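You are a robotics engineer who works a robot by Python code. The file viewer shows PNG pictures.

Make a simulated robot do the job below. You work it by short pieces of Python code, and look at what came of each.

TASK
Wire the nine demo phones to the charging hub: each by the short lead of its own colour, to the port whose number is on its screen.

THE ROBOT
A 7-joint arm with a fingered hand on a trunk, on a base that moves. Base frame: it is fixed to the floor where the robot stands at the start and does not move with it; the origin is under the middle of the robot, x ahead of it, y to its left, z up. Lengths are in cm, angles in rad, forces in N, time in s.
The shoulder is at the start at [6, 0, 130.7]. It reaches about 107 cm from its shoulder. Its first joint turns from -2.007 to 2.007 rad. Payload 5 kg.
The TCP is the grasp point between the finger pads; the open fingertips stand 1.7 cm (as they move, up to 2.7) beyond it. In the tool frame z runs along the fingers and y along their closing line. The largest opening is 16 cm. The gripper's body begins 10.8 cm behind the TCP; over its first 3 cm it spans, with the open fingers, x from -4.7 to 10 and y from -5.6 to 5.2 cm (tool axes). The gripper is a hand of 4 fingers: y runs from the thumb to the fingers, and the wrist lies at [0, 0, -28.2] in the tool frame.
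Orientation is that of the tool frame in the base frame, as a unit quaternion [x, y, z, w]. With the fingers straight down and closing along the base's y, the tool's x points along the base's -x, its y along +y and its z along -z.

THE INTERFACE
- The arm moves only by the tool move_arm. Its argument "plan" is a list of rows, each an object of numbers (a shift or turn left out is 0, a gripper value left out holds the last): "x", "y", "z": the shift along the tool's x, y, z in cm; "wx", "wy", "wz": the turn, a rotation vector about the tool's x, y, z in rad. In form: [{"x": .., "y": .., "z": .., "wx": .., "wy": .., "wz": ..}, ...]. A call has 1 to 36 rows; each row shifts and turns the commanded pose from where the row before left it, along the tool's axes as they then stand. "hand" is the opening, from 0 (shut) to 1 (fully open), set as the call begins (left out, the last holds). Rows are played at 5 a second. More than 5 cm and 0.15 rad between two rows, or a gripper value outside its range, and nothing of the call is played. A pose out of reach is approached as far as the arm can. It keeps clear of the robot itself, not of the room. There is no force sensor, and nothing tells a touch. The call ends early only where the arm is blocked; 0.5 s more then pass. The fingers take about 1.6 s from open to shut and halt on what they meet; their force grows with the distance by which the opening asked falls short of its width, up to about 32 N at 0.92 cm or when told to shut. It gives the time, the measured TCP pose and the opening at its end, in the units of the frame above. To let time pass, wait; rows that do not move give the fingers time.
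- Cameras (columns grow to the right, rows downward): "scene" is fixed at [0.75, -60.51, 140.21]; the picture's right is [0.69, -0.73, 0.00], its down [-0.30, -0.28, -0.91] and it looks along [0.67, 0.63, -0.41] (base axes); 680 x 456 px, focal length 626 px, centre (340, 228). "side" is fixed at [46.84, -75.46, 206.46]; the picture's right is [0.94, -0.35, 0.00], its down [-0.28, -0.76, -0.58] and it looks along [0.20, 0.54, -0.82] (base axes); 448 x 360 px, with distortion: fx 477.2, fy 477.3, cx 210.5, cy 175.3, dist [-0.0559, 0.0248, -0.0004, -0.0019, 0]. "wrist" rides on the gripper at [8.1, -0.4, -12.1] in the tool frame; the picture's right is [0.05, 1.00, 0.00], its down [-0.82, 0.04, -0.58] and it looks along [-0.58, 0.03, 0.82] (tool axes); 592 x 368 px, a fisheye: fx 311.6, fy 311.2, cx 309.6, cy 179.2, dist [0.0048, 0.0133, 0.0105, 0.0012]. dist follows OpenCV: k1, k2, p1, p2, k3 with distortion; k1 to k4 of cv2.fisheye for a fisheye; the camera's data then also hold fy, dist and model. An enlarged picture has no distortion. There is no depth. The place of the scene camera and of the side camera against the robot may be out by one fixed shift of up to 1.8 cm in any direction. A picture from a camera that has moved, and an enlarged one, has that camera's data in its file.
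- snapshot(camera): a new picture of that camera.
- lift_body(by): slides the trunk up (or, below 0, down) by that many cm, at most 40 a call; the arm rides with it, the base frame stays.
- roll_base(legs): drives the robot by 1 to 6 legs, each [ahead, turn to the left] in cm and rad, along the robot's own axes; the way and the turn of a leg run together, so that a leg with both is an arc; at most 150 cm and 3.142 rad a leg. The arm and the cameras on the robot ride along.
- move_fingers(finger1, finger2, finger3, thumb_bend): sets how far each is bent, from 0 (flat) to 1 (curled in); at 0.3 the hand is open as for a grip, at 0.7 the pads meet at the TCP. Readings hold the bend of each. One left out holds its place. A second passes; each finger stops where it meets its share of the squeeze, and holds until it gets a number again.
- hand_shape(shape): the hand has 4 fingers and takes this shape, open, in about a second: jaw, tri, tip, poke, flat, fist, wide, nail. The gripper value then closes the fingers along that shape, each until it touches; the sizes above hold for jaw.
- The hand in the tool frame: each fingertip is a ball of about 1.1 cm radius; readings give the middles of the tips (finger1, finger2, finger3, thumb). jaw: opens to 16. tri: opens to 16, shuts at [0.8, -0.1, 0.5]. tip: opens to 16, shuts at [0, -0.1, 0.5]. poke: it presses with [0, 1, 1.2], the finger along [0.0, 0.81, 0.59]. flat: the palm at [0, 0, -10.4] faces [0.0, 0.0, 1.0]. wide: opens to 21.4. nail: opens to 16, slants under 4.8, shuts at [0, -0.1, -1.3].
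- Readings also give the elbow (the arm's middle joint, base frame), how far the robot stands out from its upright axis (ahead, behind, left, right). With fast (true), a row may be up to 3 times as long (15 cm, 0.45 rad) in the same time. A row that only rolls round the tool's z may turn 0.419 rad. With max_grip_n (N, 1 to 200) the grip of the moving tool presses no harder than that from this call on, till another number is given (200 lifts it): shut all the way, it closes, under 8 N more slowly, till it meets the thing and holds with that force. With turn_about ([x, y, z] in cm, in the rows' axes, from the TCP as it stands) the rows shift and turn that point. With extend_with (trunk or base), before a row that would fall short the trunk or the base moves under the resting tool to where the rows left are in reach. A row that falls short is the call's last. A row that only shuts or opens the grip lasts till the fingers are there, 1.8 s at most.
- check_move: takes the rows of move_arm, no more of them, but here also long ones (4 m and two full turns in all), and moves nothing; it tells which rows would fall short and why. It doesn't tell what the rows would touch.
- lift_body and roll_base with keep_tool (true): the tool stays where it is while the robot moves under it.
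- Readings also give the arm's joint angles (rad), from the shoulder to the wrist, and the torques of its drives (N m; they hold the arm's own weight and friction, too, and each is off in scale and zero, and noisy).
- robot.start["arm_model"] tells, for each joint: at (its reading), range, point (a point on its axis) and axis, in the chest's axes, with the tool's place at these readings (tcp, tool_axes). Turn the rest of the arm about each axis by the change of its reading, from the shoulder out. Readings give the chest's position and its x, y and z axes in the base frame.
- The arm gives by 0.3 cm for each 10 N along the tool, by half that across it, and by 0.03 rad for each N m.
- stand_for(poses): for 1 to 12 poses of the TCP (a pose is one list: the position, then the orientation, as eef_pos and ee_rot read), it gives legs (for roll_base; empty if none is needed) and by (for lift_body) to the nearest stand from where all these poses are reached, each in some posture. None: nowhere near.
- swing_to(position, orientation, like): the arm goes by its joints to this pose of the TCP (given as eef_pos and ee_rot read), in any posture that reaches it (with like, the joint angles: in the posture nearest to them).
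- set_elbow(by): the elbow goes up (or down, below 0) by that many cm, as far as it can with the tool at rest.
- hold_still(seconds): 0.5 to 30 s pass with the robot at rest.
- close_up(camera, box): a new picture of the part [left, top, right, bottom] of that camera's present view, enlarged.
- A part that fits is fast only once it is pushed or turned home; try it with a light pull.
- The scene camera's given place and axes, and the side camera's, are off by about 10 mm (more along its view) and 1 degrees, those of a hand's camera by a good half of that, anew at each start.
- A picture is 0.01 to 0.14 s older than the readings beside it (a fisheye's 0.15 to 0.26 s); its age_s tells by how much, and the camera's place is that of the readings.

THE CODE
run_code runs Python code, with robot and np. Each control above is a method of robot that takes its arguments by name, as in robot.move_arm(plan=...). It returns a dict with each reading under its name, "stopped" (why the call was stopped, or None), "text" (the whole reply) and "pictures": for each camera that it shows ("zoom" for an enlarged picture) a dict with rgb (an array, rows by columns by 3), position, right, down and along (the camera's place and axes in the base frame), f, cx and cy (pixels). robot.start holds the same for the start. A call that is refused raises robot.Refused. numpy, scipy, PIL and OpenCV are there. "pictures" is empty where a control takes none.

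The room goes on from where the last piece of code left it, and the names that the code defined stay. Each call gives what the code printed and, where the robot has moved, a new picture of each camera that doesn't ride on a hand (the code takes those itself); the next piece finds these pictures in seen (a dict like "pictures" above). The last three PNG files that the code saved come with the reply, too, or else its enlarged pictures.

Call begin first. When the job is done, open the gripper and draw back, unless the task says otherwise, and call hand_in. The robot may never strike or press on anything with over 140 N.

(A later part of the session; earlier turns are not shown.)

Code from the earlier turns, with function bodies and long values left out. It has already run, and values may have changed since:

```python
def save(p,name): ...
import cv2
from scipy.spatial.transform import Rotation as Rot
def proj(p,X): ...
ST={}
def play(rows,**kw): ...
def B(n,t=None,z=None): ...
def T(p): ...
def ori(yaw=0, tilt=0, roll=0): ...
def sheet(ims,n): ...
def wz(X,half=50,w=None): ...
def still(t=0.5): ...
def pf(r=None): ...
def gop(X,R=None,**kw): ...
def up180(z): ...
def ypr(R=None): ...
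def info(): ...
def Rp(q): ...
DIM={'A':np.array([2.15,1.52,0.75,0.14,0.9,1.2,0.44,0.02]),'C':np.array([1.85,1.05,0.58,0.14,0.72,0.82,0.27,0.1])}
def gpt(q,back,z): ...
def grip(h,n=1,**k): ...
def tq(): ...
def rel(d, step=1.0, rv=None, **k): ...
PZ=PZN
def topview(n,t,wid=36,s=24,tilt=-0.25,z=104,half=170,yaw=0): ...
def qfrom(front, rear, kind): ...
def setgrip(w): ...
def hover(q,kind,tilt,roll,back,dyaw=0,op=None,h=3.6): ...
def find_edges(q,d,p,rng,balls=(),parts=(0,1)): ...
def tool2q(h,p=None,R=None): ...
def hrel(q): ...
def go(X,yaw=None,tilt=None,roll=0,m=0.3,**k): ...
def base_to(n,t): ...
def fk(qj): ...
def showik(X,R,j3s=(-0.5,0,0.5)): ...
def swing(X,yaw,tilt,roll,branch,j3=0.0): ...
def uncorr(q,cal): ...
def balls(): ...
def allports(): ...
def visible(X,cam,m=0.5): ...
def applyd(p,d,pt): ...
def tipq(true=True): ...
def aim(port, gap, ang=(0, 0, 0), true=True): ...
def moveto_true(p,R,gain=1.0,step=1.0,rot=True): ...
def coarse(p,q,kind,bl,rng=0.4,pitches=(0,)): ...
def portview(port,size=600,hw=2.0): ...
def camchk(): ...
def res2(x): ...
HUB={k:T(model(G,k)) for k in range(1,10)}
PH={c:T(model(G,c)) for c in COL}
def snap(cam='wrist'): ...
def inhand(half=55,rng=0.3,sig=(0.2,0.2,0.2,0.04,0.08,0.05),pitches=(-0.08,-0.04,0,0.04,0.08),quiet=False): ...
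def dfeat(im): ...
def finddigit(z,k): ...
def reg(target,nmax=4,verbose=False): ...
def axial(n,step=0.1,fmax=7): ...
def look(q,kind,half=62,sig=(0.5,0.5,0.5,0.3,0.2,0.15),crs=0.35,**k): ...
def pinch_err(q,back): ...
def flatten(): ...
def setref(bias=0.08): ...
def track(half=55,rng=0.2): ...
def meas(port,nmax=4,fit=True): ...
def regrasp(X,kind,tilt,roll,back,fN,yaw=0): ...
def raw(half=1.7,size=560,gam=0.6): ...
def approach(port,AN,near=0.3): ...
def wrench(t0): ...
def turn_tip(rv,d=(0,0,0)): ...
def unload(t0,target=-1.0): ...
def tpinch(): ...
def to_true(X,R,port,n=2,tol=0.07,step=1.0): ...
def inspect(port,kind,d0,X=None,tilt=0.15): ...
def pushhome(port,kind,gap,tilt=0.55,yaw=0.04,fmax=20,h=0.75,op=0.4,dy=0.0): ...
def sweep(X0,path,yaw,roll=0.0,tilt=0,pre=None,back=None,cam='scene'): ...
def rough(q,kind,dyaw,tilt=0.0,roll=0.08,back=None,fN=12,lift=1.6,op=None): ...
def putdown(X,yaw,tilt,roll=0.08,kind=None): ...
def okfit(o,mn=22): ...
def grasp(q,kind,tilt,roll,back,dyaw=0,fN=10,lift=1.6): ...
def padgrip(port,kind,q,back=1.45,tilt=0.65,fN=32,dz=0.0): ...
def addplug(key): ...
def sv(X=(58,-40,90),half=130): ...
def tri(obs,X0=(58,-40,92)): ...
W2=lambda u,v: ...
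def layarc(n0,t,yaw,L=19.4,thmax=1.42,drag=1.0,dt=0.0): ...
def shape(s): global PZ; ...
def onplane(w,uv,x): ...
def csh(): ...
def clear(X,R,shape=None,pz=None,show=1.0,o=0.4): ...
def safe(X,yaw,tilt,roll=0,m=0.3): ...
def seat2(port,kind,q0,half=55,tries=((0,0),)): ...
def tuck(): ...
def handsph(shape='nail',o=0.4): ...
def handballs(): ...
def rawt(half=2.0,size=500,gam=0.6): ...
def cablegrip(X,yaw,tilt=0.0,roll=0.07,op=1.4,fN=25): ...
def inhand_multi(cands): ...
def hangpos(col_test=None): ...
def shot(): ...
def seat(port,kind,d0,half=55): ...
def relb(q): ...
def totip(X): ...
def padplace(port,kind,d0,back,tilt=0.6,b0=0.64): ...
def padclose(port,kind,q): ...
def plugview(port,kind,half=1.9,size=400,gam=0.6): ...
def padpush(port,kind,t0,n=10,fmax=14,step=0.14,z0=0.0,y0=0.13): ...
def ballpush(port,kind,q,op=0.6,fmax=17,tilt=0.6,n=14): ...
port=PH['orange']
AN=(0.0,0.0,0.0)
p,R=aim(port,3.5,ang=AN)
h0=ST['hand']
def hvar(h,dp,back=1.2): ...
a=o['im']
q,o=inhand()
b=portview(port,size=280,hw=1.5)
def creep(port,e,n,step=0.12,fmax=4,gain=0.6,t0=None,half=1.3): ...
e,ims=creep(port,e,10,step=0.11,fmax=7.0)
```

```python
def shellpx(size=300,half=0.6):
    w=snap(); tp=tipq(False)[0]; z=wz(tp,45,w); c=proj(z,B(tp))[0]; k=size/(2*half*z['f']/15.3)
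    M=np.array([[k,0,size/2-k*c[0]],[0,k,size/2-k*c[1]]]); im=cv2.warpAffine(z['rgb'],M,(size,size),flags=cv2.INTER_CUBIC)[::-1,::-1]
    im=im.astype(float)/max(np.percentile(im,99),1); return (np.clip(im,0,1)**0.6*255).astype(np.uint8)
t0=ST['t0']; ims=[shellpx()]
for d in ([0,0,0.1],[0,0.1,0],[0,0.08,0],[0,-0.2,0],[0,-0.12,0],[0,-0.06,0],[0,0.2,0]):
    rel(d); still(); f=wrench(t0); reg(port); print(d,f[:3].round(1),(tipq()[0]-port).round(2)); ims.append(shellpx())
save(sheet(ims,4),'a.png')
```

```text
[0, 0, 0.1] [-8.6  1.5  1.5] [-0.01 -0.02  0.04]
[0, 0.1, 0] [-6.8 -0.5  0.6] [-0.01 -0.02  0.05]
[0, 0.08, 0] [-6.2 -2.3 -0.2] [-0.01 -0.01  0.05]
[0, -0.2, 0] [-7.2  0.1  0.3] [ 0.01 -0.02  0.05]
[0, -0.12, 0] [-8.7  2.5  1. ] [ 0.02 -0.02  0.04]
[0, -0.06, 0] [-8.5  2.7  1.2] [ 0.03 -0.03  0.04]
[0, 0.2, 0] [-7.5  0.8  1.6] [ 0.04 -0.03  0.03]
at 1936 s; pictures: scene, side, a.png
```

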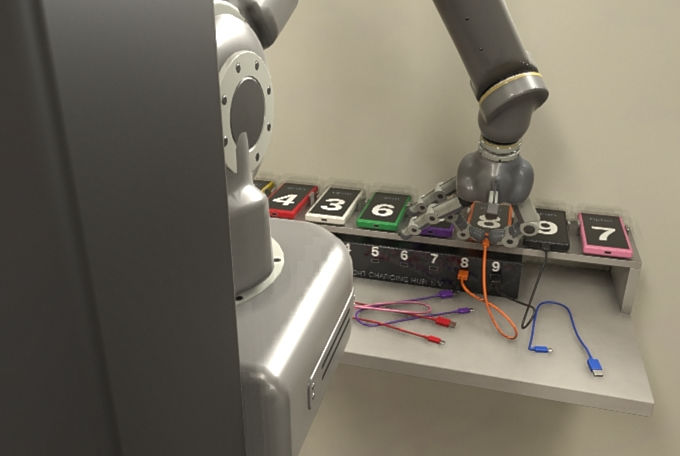

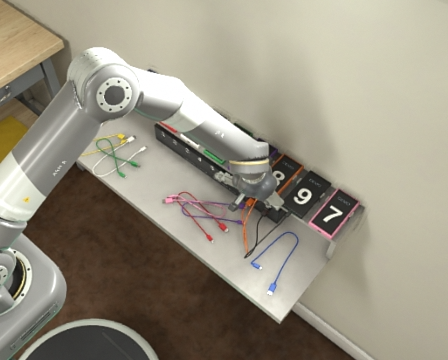

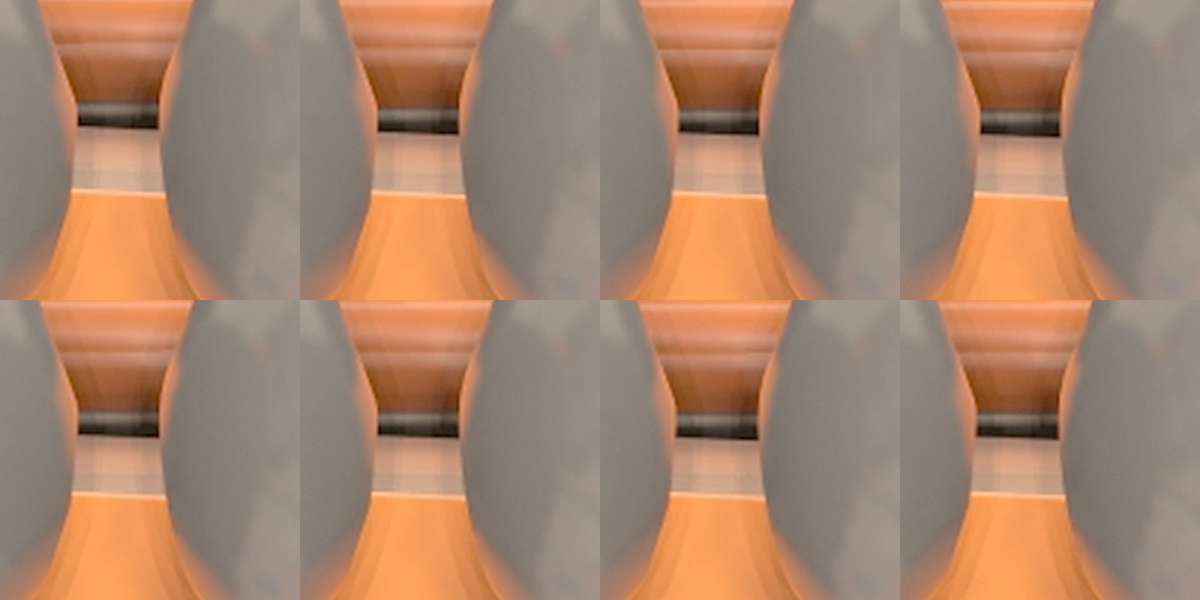

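```python
def wiggle_in(port,t0,n=8,goal=0.25,fmax=11,amp=0.12,step=0.08):
    ims=[]; reg(port); x0=(tipq()[0]-port)[0]; s=1; rel([0,-amp/2,0])
    for i in range(n):
        f=wrench(t0); rel([step if f[0]>-fmax else 0,s*amp,np.clip(f[2]/60,-.03,.03)]); s=-s; still(); f=wrench(t0); reg(port); e=tipq()[0]-port; print(f[:3].round(1),e.round(2)); ims.append(shellpx())
        if e[0]>goal or e[0]-x0>0.2: break
        x0=e[0]
    rel([0,s*amp/2,0]); still(); return ims
ims=wiggle_in(port,t0,goal=0.22); save(sheet(ims,4),'a.png'); save(raw(half=1.5,size=400),'b.png')
```

```text
[-7.3 -0.1  0.4] [ 0.05 -0.02  0.05]
[-7.3  0.4  0.5] [ 0.06 -0.02  0.04]
[-6.8 -0.2  1.1] [ 0.27 -0.02 -0.06]
at 1940 s; pictures: scene, side, a.png, b.png
```

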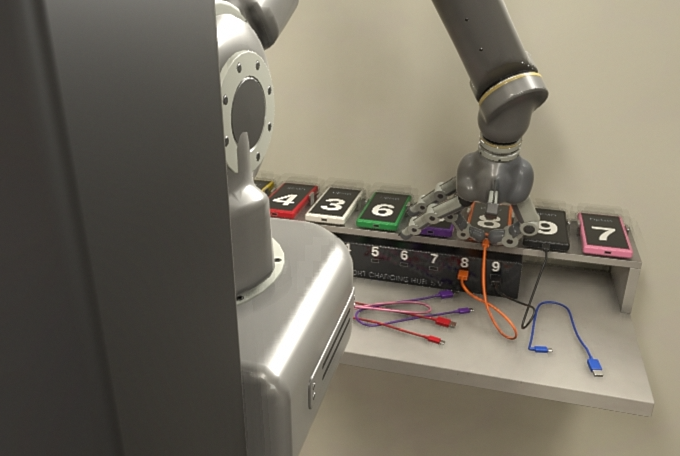

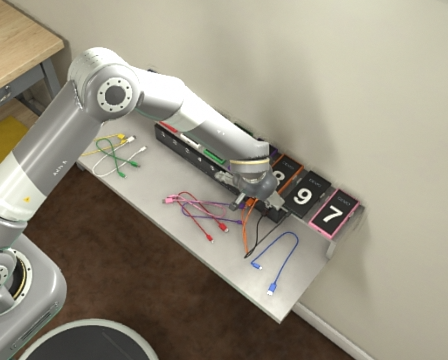

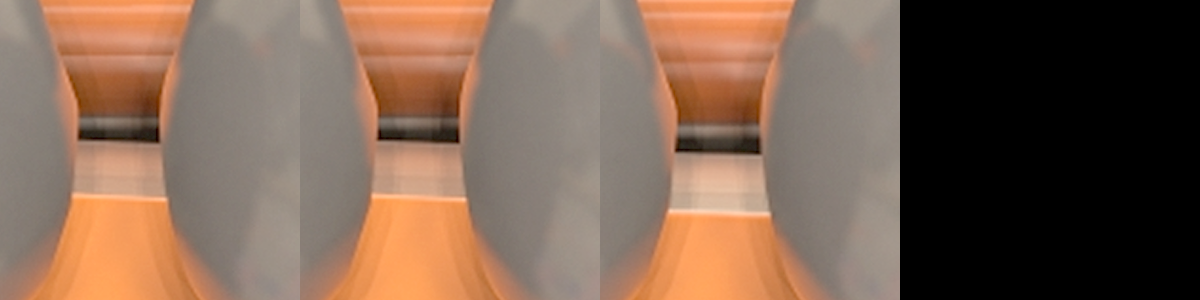

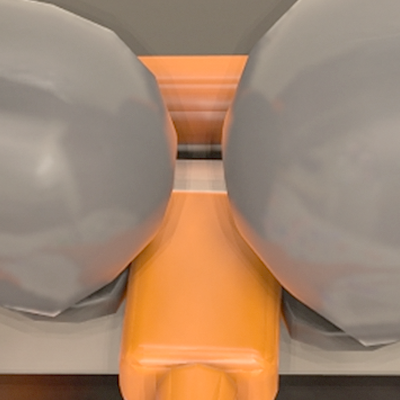

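```python
for d in ([0.03,0.1,0.07],[0.02,-0.2,0.05],[0,0.1,0]):
    rel(d); still(); f=wrench(t0); reg(port); print(f[:3].round(1),(tipq()[0]-port).round(2))
a=shellpx(400); unload(t0); grip(2.0/16,max_grip_n=200); still(); q,o=seat(port,'C',0.17); save(np.hstack([a,o['im'],plugview(port,'C')]),'a.png')
```

```text
[-7.  -0.1 -1.1] [ 0.27 -0.02 -0.05]
[-6.1  1.2 -1.3] [ 0.27 -0.02 -0.04]
[-7.8  1.1 -0.2] [ 0.26 -0.02 -0.04]
unloaded [-1.  -0.3 -2.  -0.1  0.2 -0. ]
gap to face 0.58 (in 0.14) ang [-0.02  0.08  0.  ] fit 61/61
at 1947 s; pictures: scene, side, a.png
```

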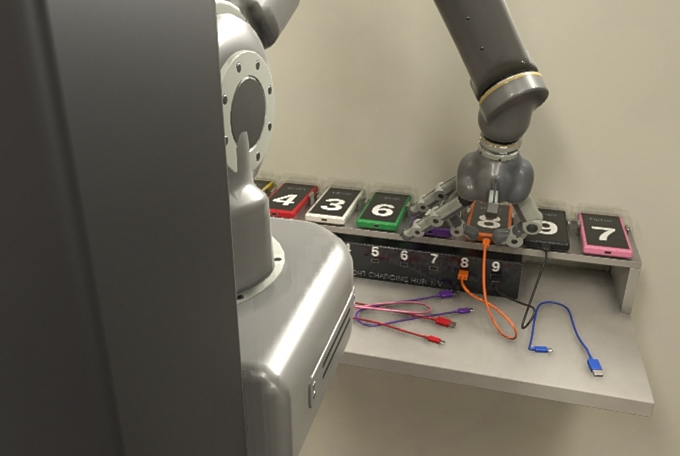

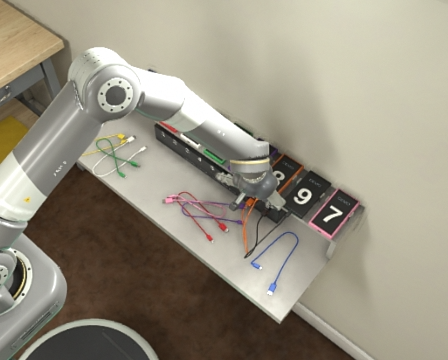

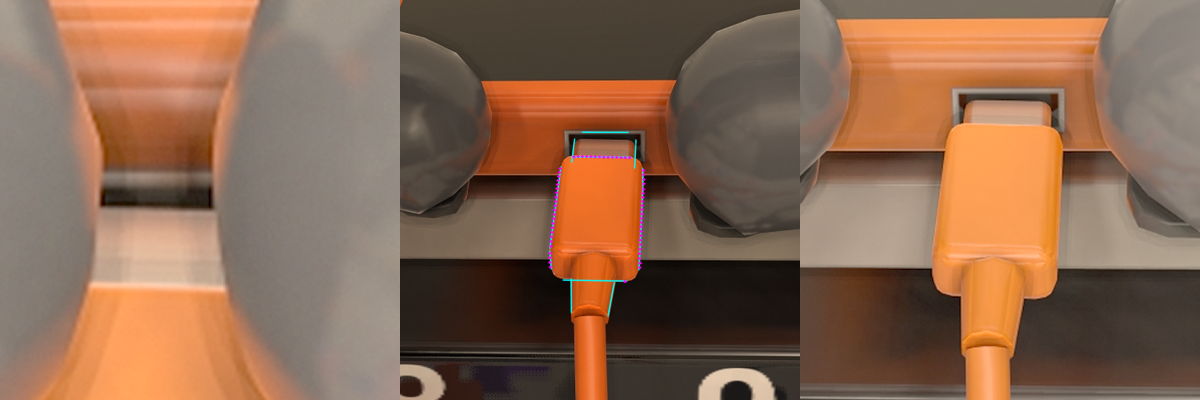

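```python
def padgripC(port,q,back=1.45,tilt=0.75):
    R=ori(0.05,tilt,0.075); X=q[:3]-back*Rp(q)[:,0]+[0,0.1,0]; d0=q[0]+0.72-port[0]
    print('clear',clear(port+[-1.35,0.1,0],R,o=0.2,show=0.5))
    to_true(X+[-0.4,0,1.0],R,port,n=1,step=1); to_true(X,R,port,n=2,tol=0.05,step=0.5)
    for i in range(4):
        q2,o=seat(port,'C',d0); q2=q2 if o['good']>25 else q
        b=relb(q2); m=(b[0]+b[1])/2; err=np.array([-back-m[0],-((b[0][1]-1.12)-(-b[1][1]-1.28))/2,-m[2]]); err[0]=(X-tpinch())[0]; print('at',(tpinch()-X).round(2),b,err.round(2))
        if np.abs(err).max()<0.09: break
        rel(err*0.8); still()
    return q2,o
q,o=padgripC(port,q); a=o['im']; save(np.hstack([a,plugview(port,'C')]),'a.png')
```

```text
clear [('f2', 'phones', 0.28), ('th', 'phones', 0.03)]
gap to face 0.56 (in 0.16) ang [-0.02  0.1   0.03] fit 41/41
at [ 0.01 -0.08  0.  ] [array([-1.52,  2.23,  0.19]), array([-1.48, -2.19,  0.04])] [-0.01 -0.1  -0.12]
gap to face 0.54 (in 0.18) ang [-0.02  0.1   0.03] fit 40/40
at [-0.03 -0.15 -0.09] [array([-1.58,  2.17,  0.09]), array([-1.55, -2.25, -0.03])] [ 0.03 -0.04 -0.03]
at 1953 s; pictures: scene, side, a.png
```

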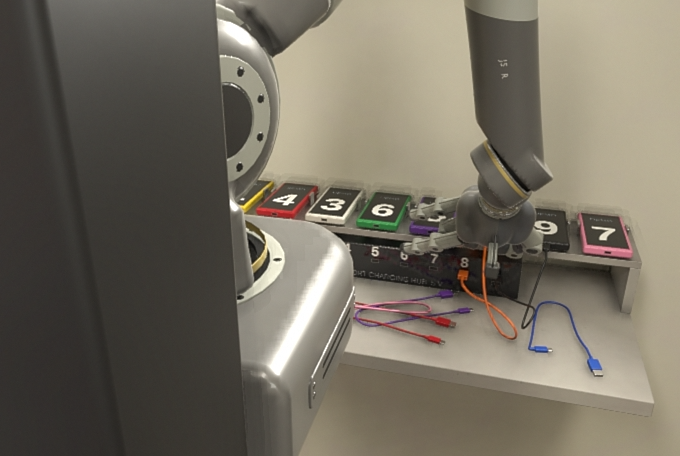

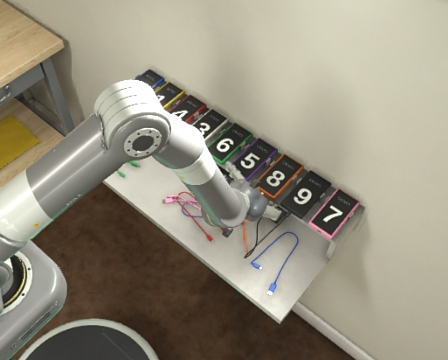

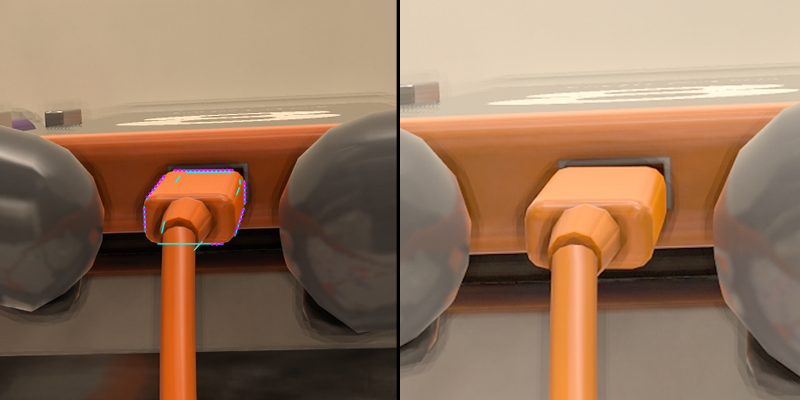

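```python
def padcloseC(port):
    t0=tq(); ST['t0']=t0; reg(port); e0=tpinch()-port
    grip(0.0,max_grip_n=6); still(1.0); play([{}]*2,max_grip_n=32); flatten(); still(); reg(port); print('F',wrench(t0).round(1),e0.round(2),(tpinch()-port).round(2)); return e0,plugview(port,'C',half=1.6,size=300)
def pushC(port,q,e0,n=16,fmax=16,step=0.14):
    t0=ST['t0']; ims=[]; c=q[:3]-1.45*Rp(q)[:,0]-port; y0=e0[1]-c[1]; z0=e0[2]-c[2]; gap=port[0]-q[0]; xs=[]
    for i in range(n):
        e=tpinch()-port-[0,y0,z0]; f=wrench(t0); rel([step,np.clip(-0.4*e[1],-.05,.05),np.clip(-0.4*e[2],-.06,.06)]); still(); f=wrench(t0); reg(port); e=tpinch()-port; print('F',f[:3].round(1),e.round(2),'%.3f'%ST['rms'])
        stop=f[0]<-fmax or (e[0]>e0[0]+gap+0.12 and f[0]<-12.5)
        if i%3==2 or stop: ims.append(plugview(port,'C',half=1.6,size=300))
        if stop: break
    return ims
e0,a=padcloseC(port); ims=pushC(port,q,e0); save(sheet([a]+ims,4),'a.png')
```

```text
fingers 12.76 [0.02, 0.74, 0.0, 0.87] [[3.01, 12.48, -1.51], [0.05, 1.21, -1.17], [-2.99, 12.6, -1.7], [0.03, -1.51, -1.51]]
F [ 0.8  0.4  0.3 -0.   0.   0. ] [-2.05 -0.03 -0.22] [-2.02 -0.02 -0.24]
F [-1.4  0.9 -1. ] [-1.85 -0.14 -0.3 ] 0.121
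F [-3.3  0.1 -1.6] [-1.88 -0.1  -0.26] 0.132
F [-5.2  0.5 -1.6] [-1.84 -0.12 -0.25] 0.129
F [-7.5  0.9 -1.7] [-1.95 -0.04 -0.08] 0.009
F [-8.5 -0.3 -1.9] [-1.86 -0.04 -0.15] 0.008
F [-10.1   0.4  -2.8] [-1.81 -0.03 -0.08] 0.008
F [-11.4   0.1  -2.4] [-1.74 -0.03 -0.14] 0.010
F [-9.5  1.  -2.7] [-1.51 -0.05 -0.09] 0.010
F [-10.6   0.   -3.6] [-1.4  -0.06 -0.07] 0.008
F [-12.9   1.1  -3.6] [-1.36 -0.07 -0.08] 0.009
at 1967 s; pictures: scene, side, a.png
```

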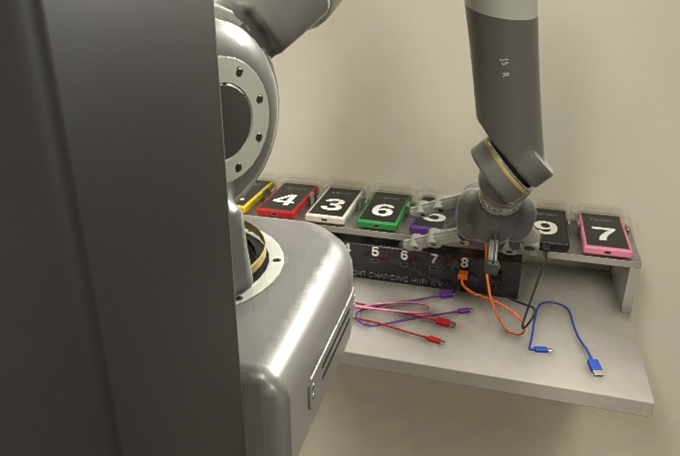

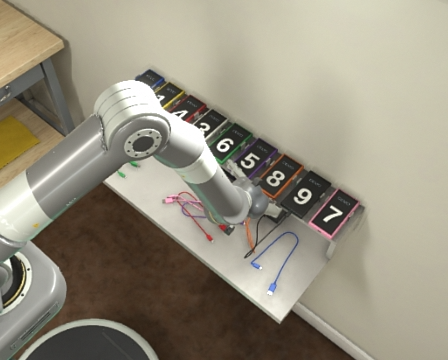

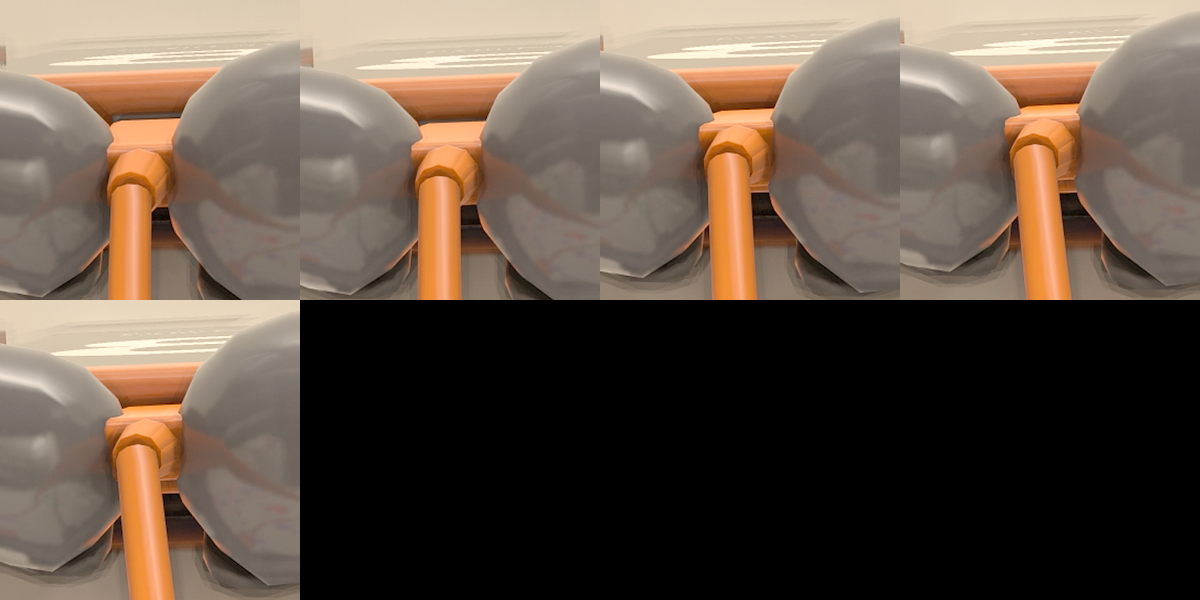

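```python
def finishC(port):
    unload(ST['t0']); grip(2.2/16,max_grip_n=200); still(); rel([-0.7,0,2.5],0.8); still(); ST['yaw']=0
    return inspect(port,'C',0.68)
im=finishC(port); save(im,'a.png')
```

```text
unloaded [-1.  -0.1 -1.8  0.1 -0.2  0.1]
gap to face 0.04 (in 0.68) ang [-0.01  0.02 -0.04] fit 45/45
at 1977 s; pictures: scene, side, a.png
```

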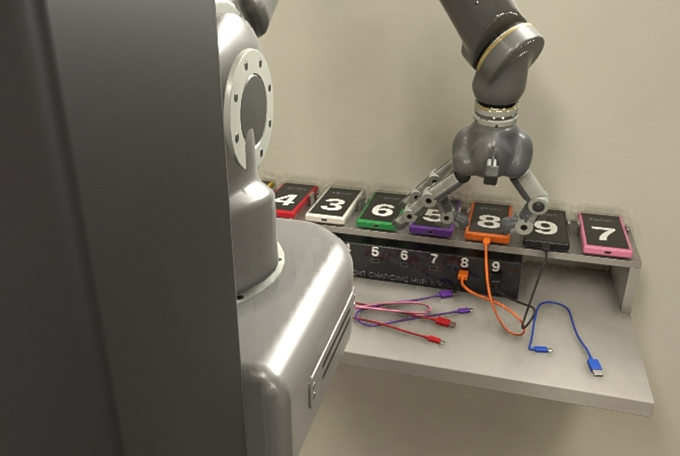

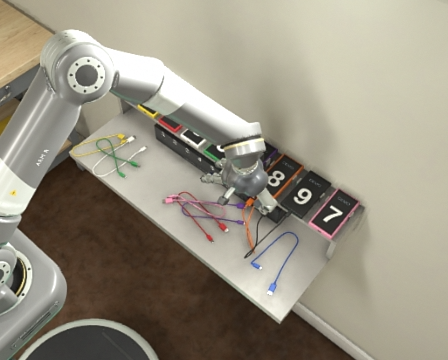

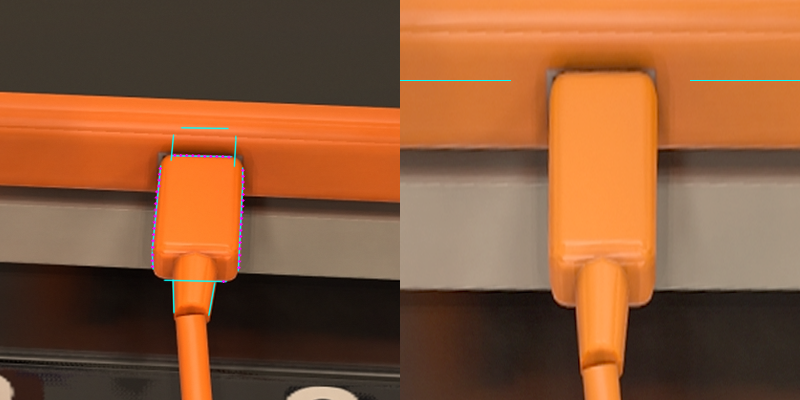

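```python
addplug('orange'); go([55,-46,106],0,0,0); setgrip(14); im=topview(55,-38,wid=30,s=34,z=103,half=150); save(im,'a.png')
for y in (0.1,0.35): print(clear([61.9,-44.2,86.5],ori(y,0.1,0.05),o=0.3,show=1))
```

```text
[('f2', 'table', 0.31), ('th', 'table', 0.1), ('f1', 'table', 0.74)]
[('f2', 'table', 0.31), ('th', 'table', 0.1), ('f1', 'table', 0.74)]
at 1982 s; pictures: scene, side, a.png
```

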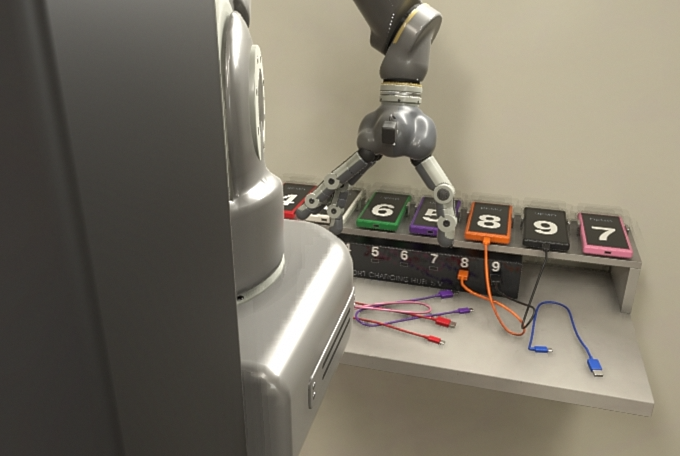

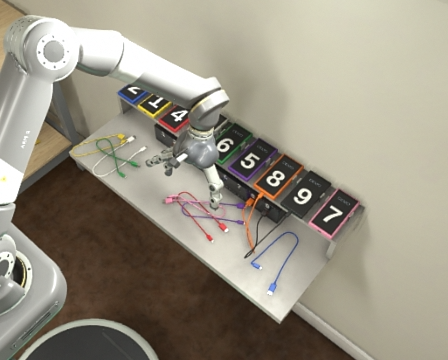

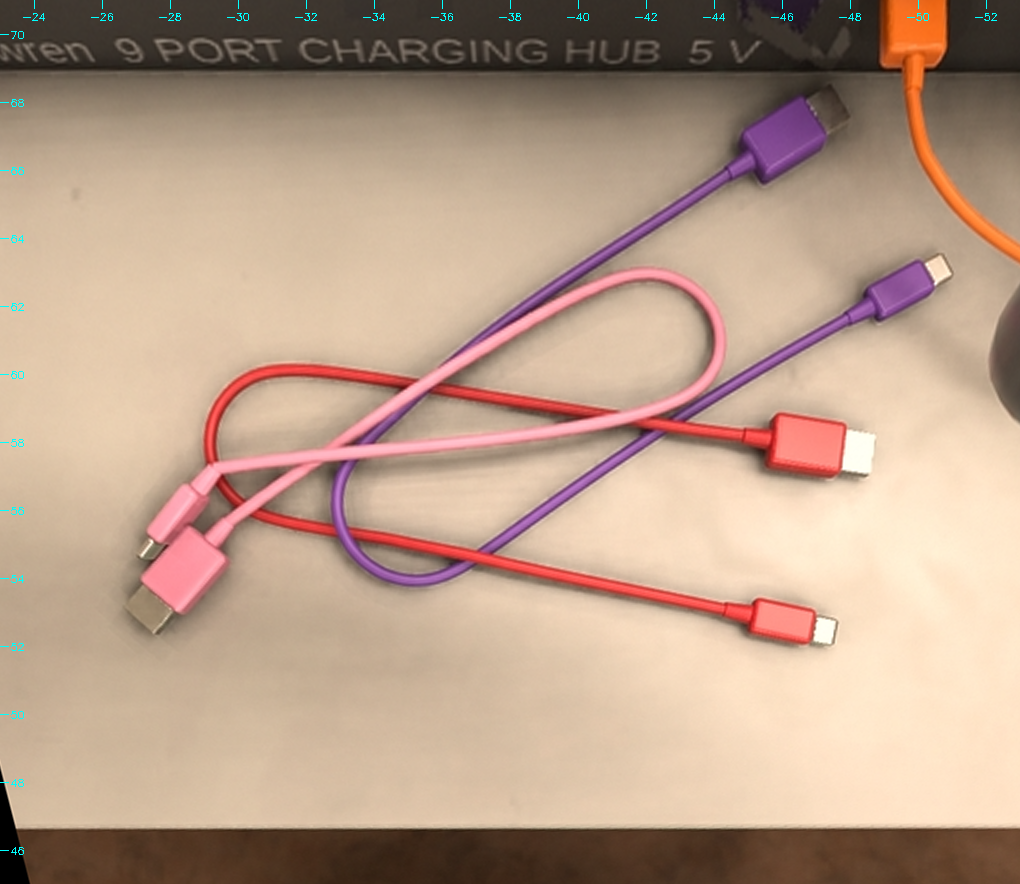

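```python
ST['yaw']=0; setgrip(1.4); go([58,-43,100],0.3,0.1,0.05)
im=cablegrip((61.4,-43.9),0.3,0.1,0.05); save(im,'a.png')
go([60,-41,93],0.3,0.05,0,step=1.0); go([58,-35,101],0.3,0,0,step=1.0); still(); a=sv((58,-38,90),90); go([58,-29,109],0.0,0,0,step=1.0); go([60,-20,110],-1.45,0,0,step=1.0,astep=0.08); still(2)
save(np.hstack([cv2.resize(a,(460,368)),up180(snap()),cv2.resize(up180(wz([60,-19,92],60)),(368,368))]),'b.png'); info()
```

```text
[]
touch [ 61.674 -43.886  86.249] [-0.742  0.373  3.963]
nail 0.01 [0.08, 0.75, 0.18, 0.84] [[3.02, 11.84, -0.87], [-0.03, 0.63, -1.15], [-2.94, 10.54, -0.08], [-0.01, -1.11, -1.35]]
pinch [ 60.269 -20.034 109.894] yaw,tilt,roll [-1.451  0.003 -0.002] j [-0.892, 0.883, -0.986, 1.679, -1.967, -1.244, 3.014] t 2018.0
at 2018 s; pictures: scene, side, a.png, b.png
```

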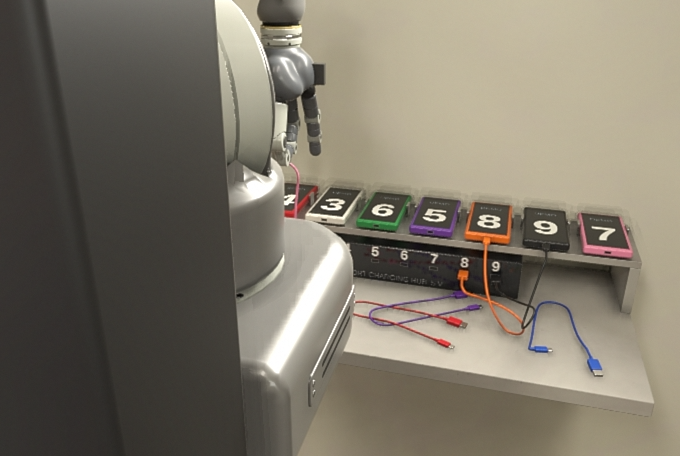

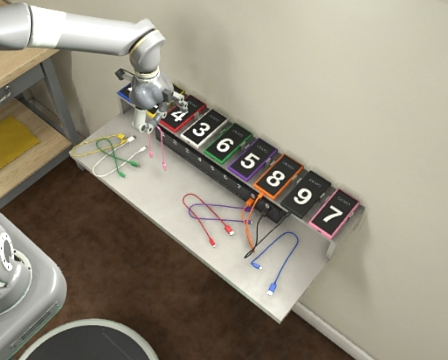

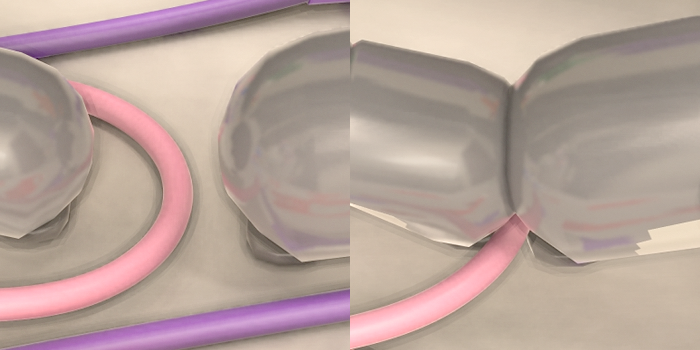

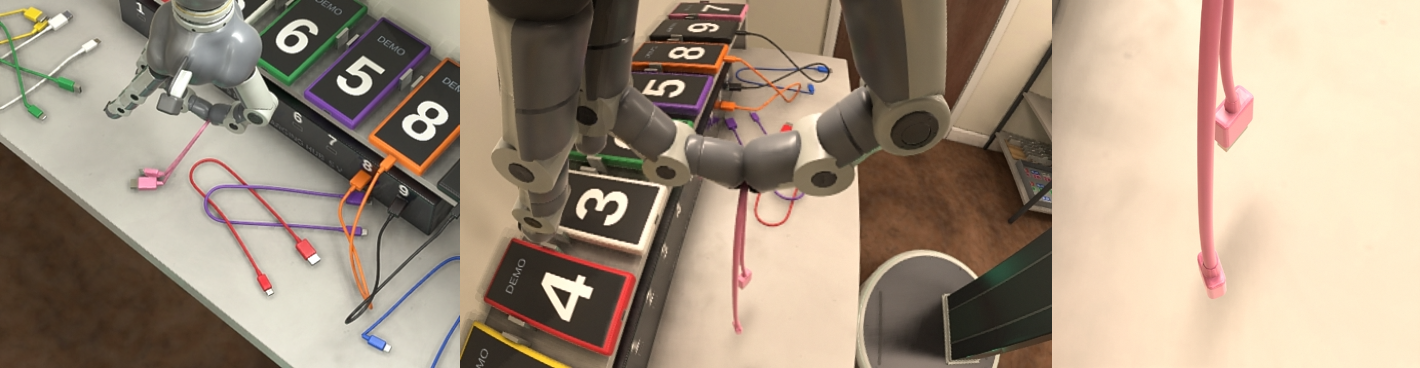

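```python
layarc(66.6,-20.3,-1.3,L=19.6); info()
grip(3/16,max_grip_n=200); still(); rel([0,0,4],1.5); go([48,-22,106],-1.3,0,0); go([50,-26,106],0,-0.1,0); setgrip(14)
im2=topview(54,-28,wid=42,s=24,z=106,half=190); save(im2,'a.png')
```

```text
pinch [ 46.185 -20.556  89.18 ] yaw,tilt,roll [-1.301 -0.002 -0.001] j [-0.897, 1.038, -0.695, 2.077, -1.607, -0.702, 2.26] t 2027.5
at 2038 s; pictures: scene, side, a.png
```

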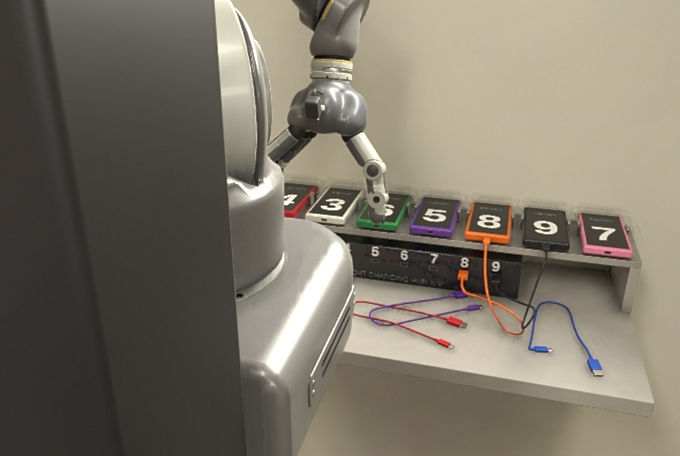

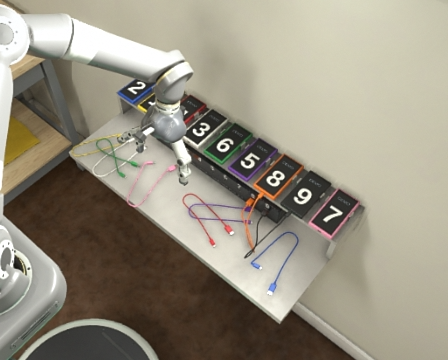

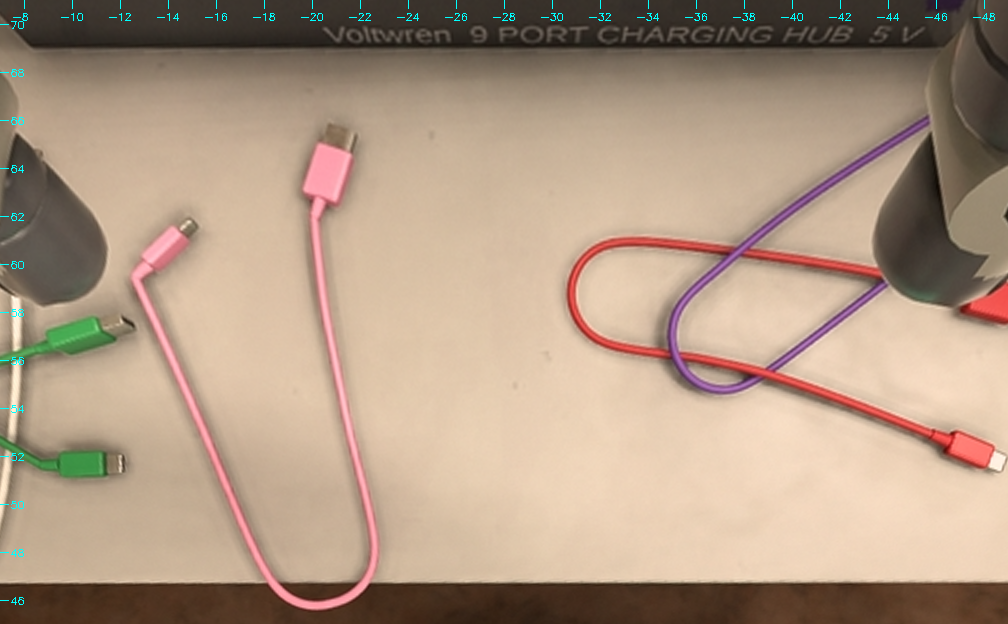

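```python
def pickA(q,dyaw=0.0,back=2.3,via=None):
    y=q[3]+dyaw; setgrip(2.2+abs(dyaw)); X=gpt(q,back,98)
    go([min(X[0],56),X[1],99] if via is None else via,y,0.68,0.1)
    q,o=hover(q,'A',0.68,0.125,back,dyaw=dyaw,op=2.2+abs(dyaw)); okfit(o)
    im=grasp(q,'A',0.68,0.125,back,dyaw=dyaw,fN=12); ST['yaw']=ypr()[0]+2*np.pi*round((y-ypr()[0])/2/np.pi); return im
q=qfrom((343,126),(321,203),'A'); print(q); ST['yaw']=0
im=pickA(q,dyaw=0.15); save(im,'a.png')
go([59,-26,93],0,0.5,0.06,step=1.0); go([55,-37,94],0,0.4,0.04,step=1.0); go([54,-44,95],0,0.35,0.04,step=0.8); still(); a=sv((55,-30,86),75)
go([58,-43,93],0,0.3,0.04,step=1); still(); save(np.hstack([a,sv((55,-30,86),75)]),'b.png'); info()
```

```text
[ 64.747 -21.005  85.475  -0.278  -0.03    0.   ]
clearance [('f1', 'table', 0.06)]
plug [ 65.01 -21.03  85.34  -0.32  -0.    -0.01] fit 83/86 balls [-2.64  2.07  3.68] [-2.03 -2.5   3.2 ]
plug [ 64.8  -21.1   85.35  -0.32  -0.    -0.  ] fit 78/79 balls [-2.55  2.27  2.11] [-2.07 -2.3   1.64]
touch [ 62.618 -20.284  86.537] [0.252 0.851 2.829]
plug [ 64.88 -21.11  85.44  -0.32   0.    -0.  ] fit 60/62 balls [-2.66  2.27  1.56] [-2.09 -2.39  1.05]
nail 0.45 [0.25, 0.73, 0.25, 0.59] [[3.06, 9.7, 0.28], [0.0, 1.33, -1.1], [-3.01, 9.76, 0.43], [-0.04, -1.77, -1.32]]
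in hand: tilt 0.646 yaw -0.051 roll -0.097 pos [-1.074 -0.335  1.176] fit 53 49 0.0029 balls [-2.31  1.43  1.32] [-2.25 -1.68  1.21]
pinch [ 57.981 -42.897  92.987] yaw,tilt,roll [-0.002  0.305  0.036] j [-0.421, 1.045, -0.789, 2.005, -1.19, -0.791, 0.202] t 2069.7
at 2070 s; pictures: scene, side, a.png, b.png
```

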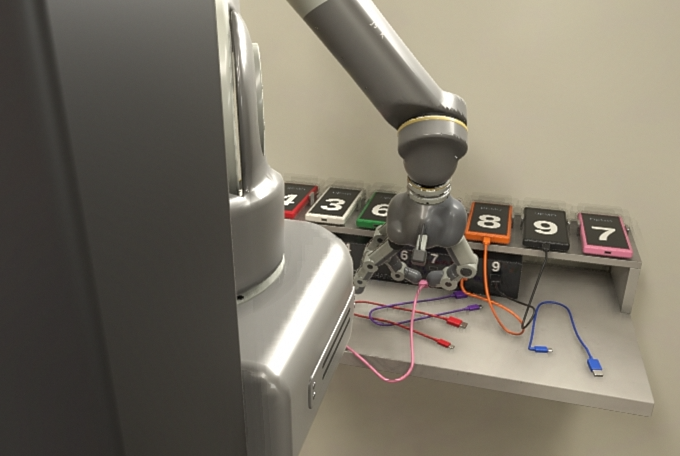

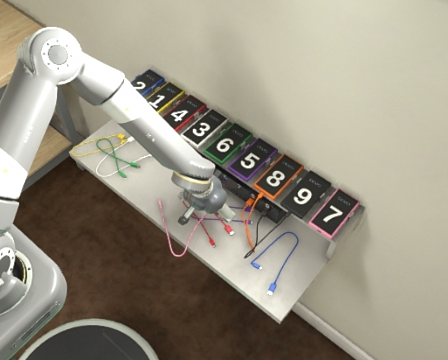

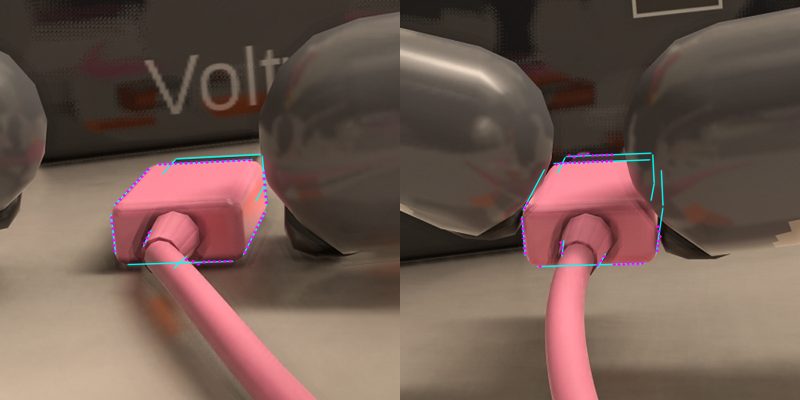

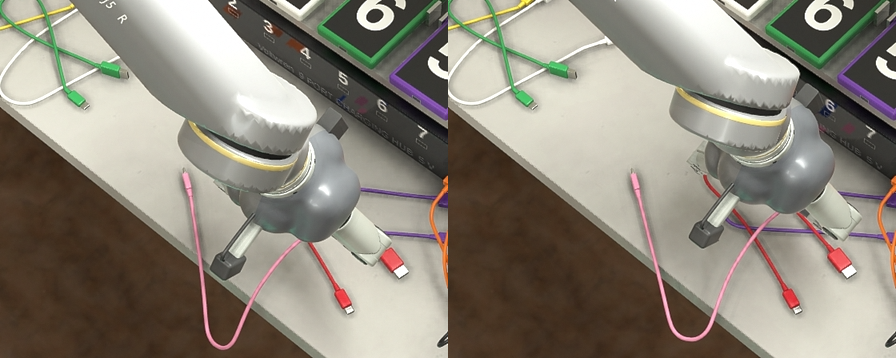

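```python
def wiggle_in(port,t0,n=8,goal=0.25,fmax=11,amp=0.14,step=0.09,view=None):
    ims=[]; reg(port); x0=(tipq()[0]-port)[0]; s=1; rel([0,-amp/2,0]); f=wrench(t0)
    for i in range(n):
        rel([step if f[0]>-fmax else 0,s*amp,np.clip(f[2]/60,-.03,.03)]); s=-s; still(); f=wrench(t0); reg(port); e=tipq()[0]-port; print(f[:3].round(1),'Mz %.2f'%f[5],e.round(2)); ims.append(raw(half=1.5,size=280))
        if e[0]>goal or e[0]-x0>0.19 or f[5]>0.45: break
        x0=e[0]
    rel([0,s*amp/2,0]); still(); return ims
def prefit():
    play([{}]*2,max_grip_n=32); still(); flatten(); q,o=inhand(); return o['im']
def insert(port,AN,bias,fc,goal,fmax):
    setref(bias); p,R=aim(port,-0.4,ang=AN); print(ypr(R),clear(T(p+R@PZ),R,o=0.1,show=0.5))
    p,R=aim(port,2.5,ang=AN); gop(T(p+R@PZ),R,step=1.5); still()
    e=approach(port,AN,near=0.35); b=portview(port,size=280,hw=1.7)
    fe=find_edges(tool2q(ST['hand'],ST['pt'],ST['Rtrue']),DIM[ST['kind']],applyd(ST['o']['z'],ST['d'],ST['p']),0.03,balls())
    e,ims=creep(port,e,8,step=0.12,fmax=fc,half=1.5)
    ims+=wiggle_in(port,ST['t0'],goal=goal,fmax=fmax); return [b]+ims
port=HUB[7]; a=prefit(); ims=insert(port,(0.03,0.0,0.02),0.0,5.0,0.42,10); save(sheet([cv2.resize(a,(280,280))]+ims,5),'a.png')
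```

```text
fingers 12.94 [0.02, 0.73, 0.0, 0.59] [[2.97, 12.27, -1.35], [0.0, 1.33, -1.1], [-3.03, 12.49, -1.49], [-0.04, -1.77, -1.32]]
in hand: tilt 0.579 yaw -0.047 roll -0.068 pos [-1.141 -0.347  1.101] fit 58 54 0.0019 balls [-2.23  1.49  1.32] [-2.18 -1.62  1.32]
[0.077 0.583 0.088] [('th', 'A8', -0.12)]
tip [-2.48  0.   -0.05] ang [ 0.03 -0.01  0.02] | out 1.72 tilt 0.579 fit 0/0 reg 4 0.005
hand [0.077 0.583 0.088] [('th', 'A8', 0.28)]
tip [-0.81 -0.05 -0.12] ang [0.02 0.   0.02] | out 1.72 tilt 0.579 fit 0/0 reg 4 0.008
tip [-0.37 -0.02  0.07] ang [0.03 0.   0.02] | out 1.72 tilt 0.579 fit 0/0 reg 4 0.007
F [-0.7 -0.1  0.2] Mz -0.01 tip [-0.18 -0.01 -0.02] reg 4 0.007
F [-1.8  0.5  1.2] Mz -0.12 tip [-0.08  0.01 -0.02] reg 4 0.008
F [-2.3 -0.6 -1.6] Mz 0.04 tip [-0.01  0.04  0.03] reg 4 0.008
F [-3.6  0.2 -0.6] Mz 0.05 tip [0.05 0.   0.02] reg 4 0.009
F [-4.7 -0.9 -1.2] Mz 0.07 tip [ 0.09 -0.    0.08] reg 4 0.007
F [-4.9 -0.6  0.8] Mz 0.05 tip [ 0.25 -0.03  0.06] reg 4 0.008
F [-4.2 -0.8  0.3] Mz -0.00 tip [ 0.37 -0.03 -0.02] reg 4 0.007
F [-5.5 -1.6 -2.2] Mz 0.17 tip [ 0.39 -0.03 -0.02] reg 4 0.007
[-7.3 -2.  -0.1] Mz -0.04 [ 0.48 -0.02  0.05]
at 2086 s; pictures: scene, side, a.png
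```

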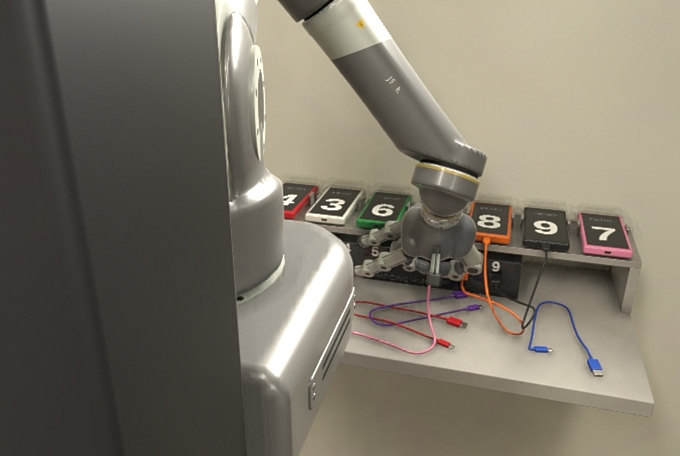

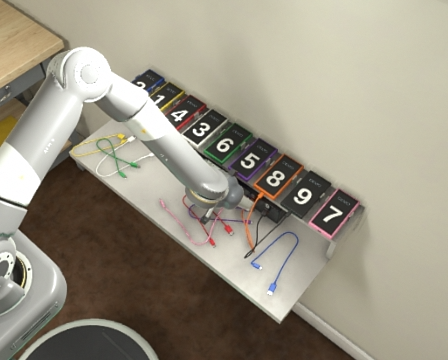

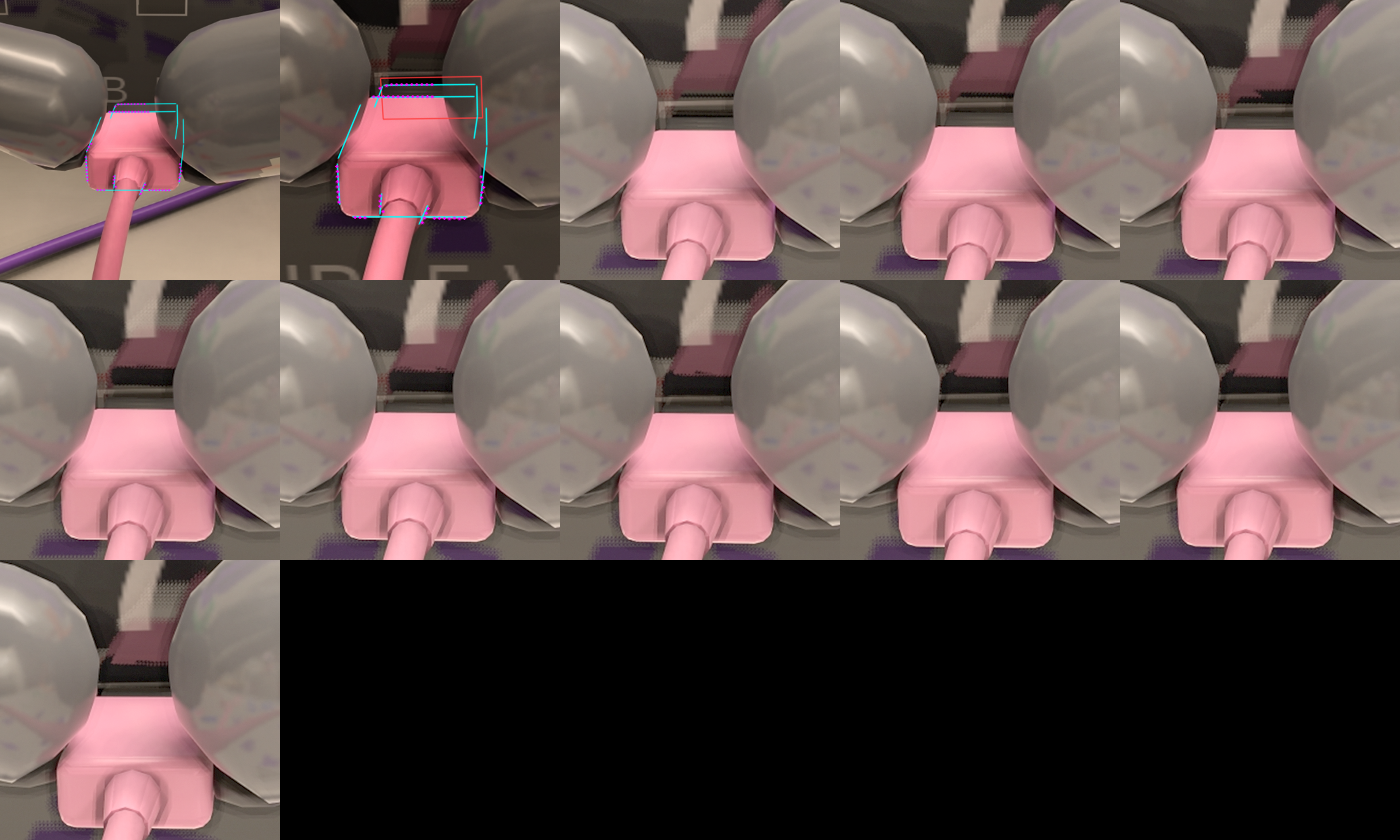

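```python
ims=wiggle_in(port,ST['t0'],n=4,goal=0.75,fmax=10)
def letgo(port,kind,d0):
    unload(ST['t0']); grip(2.1/16,max_grip_n=200); still()
    if kind=='A': rel([-0.3,0,1.2],0.5); rel([-1.2,0,1.0],0.8); still()
    return seat(port,kind,d0)
q,o=letgo(port,'A',0.33); save(sheet(ims+[cv2.resize(o['im'],(280,280))],5),'a.png')
```

```text
[-7.8 -1.  -0. ] Mz -0.01 [ 0.49 -0.03  0.05]
[-4.9  1.2  1.7] Mz -0.20 [ 0.74 -0.06  0.1 ]
unloaded [-1.7 -1.1  1.6  0.1 -0.3  0.1]
gap to face 0.54 (in 0.36) ang [0.03 0.03 0.01] fit 64/66
at 2094 s; pictures: scene, side, a.png
```

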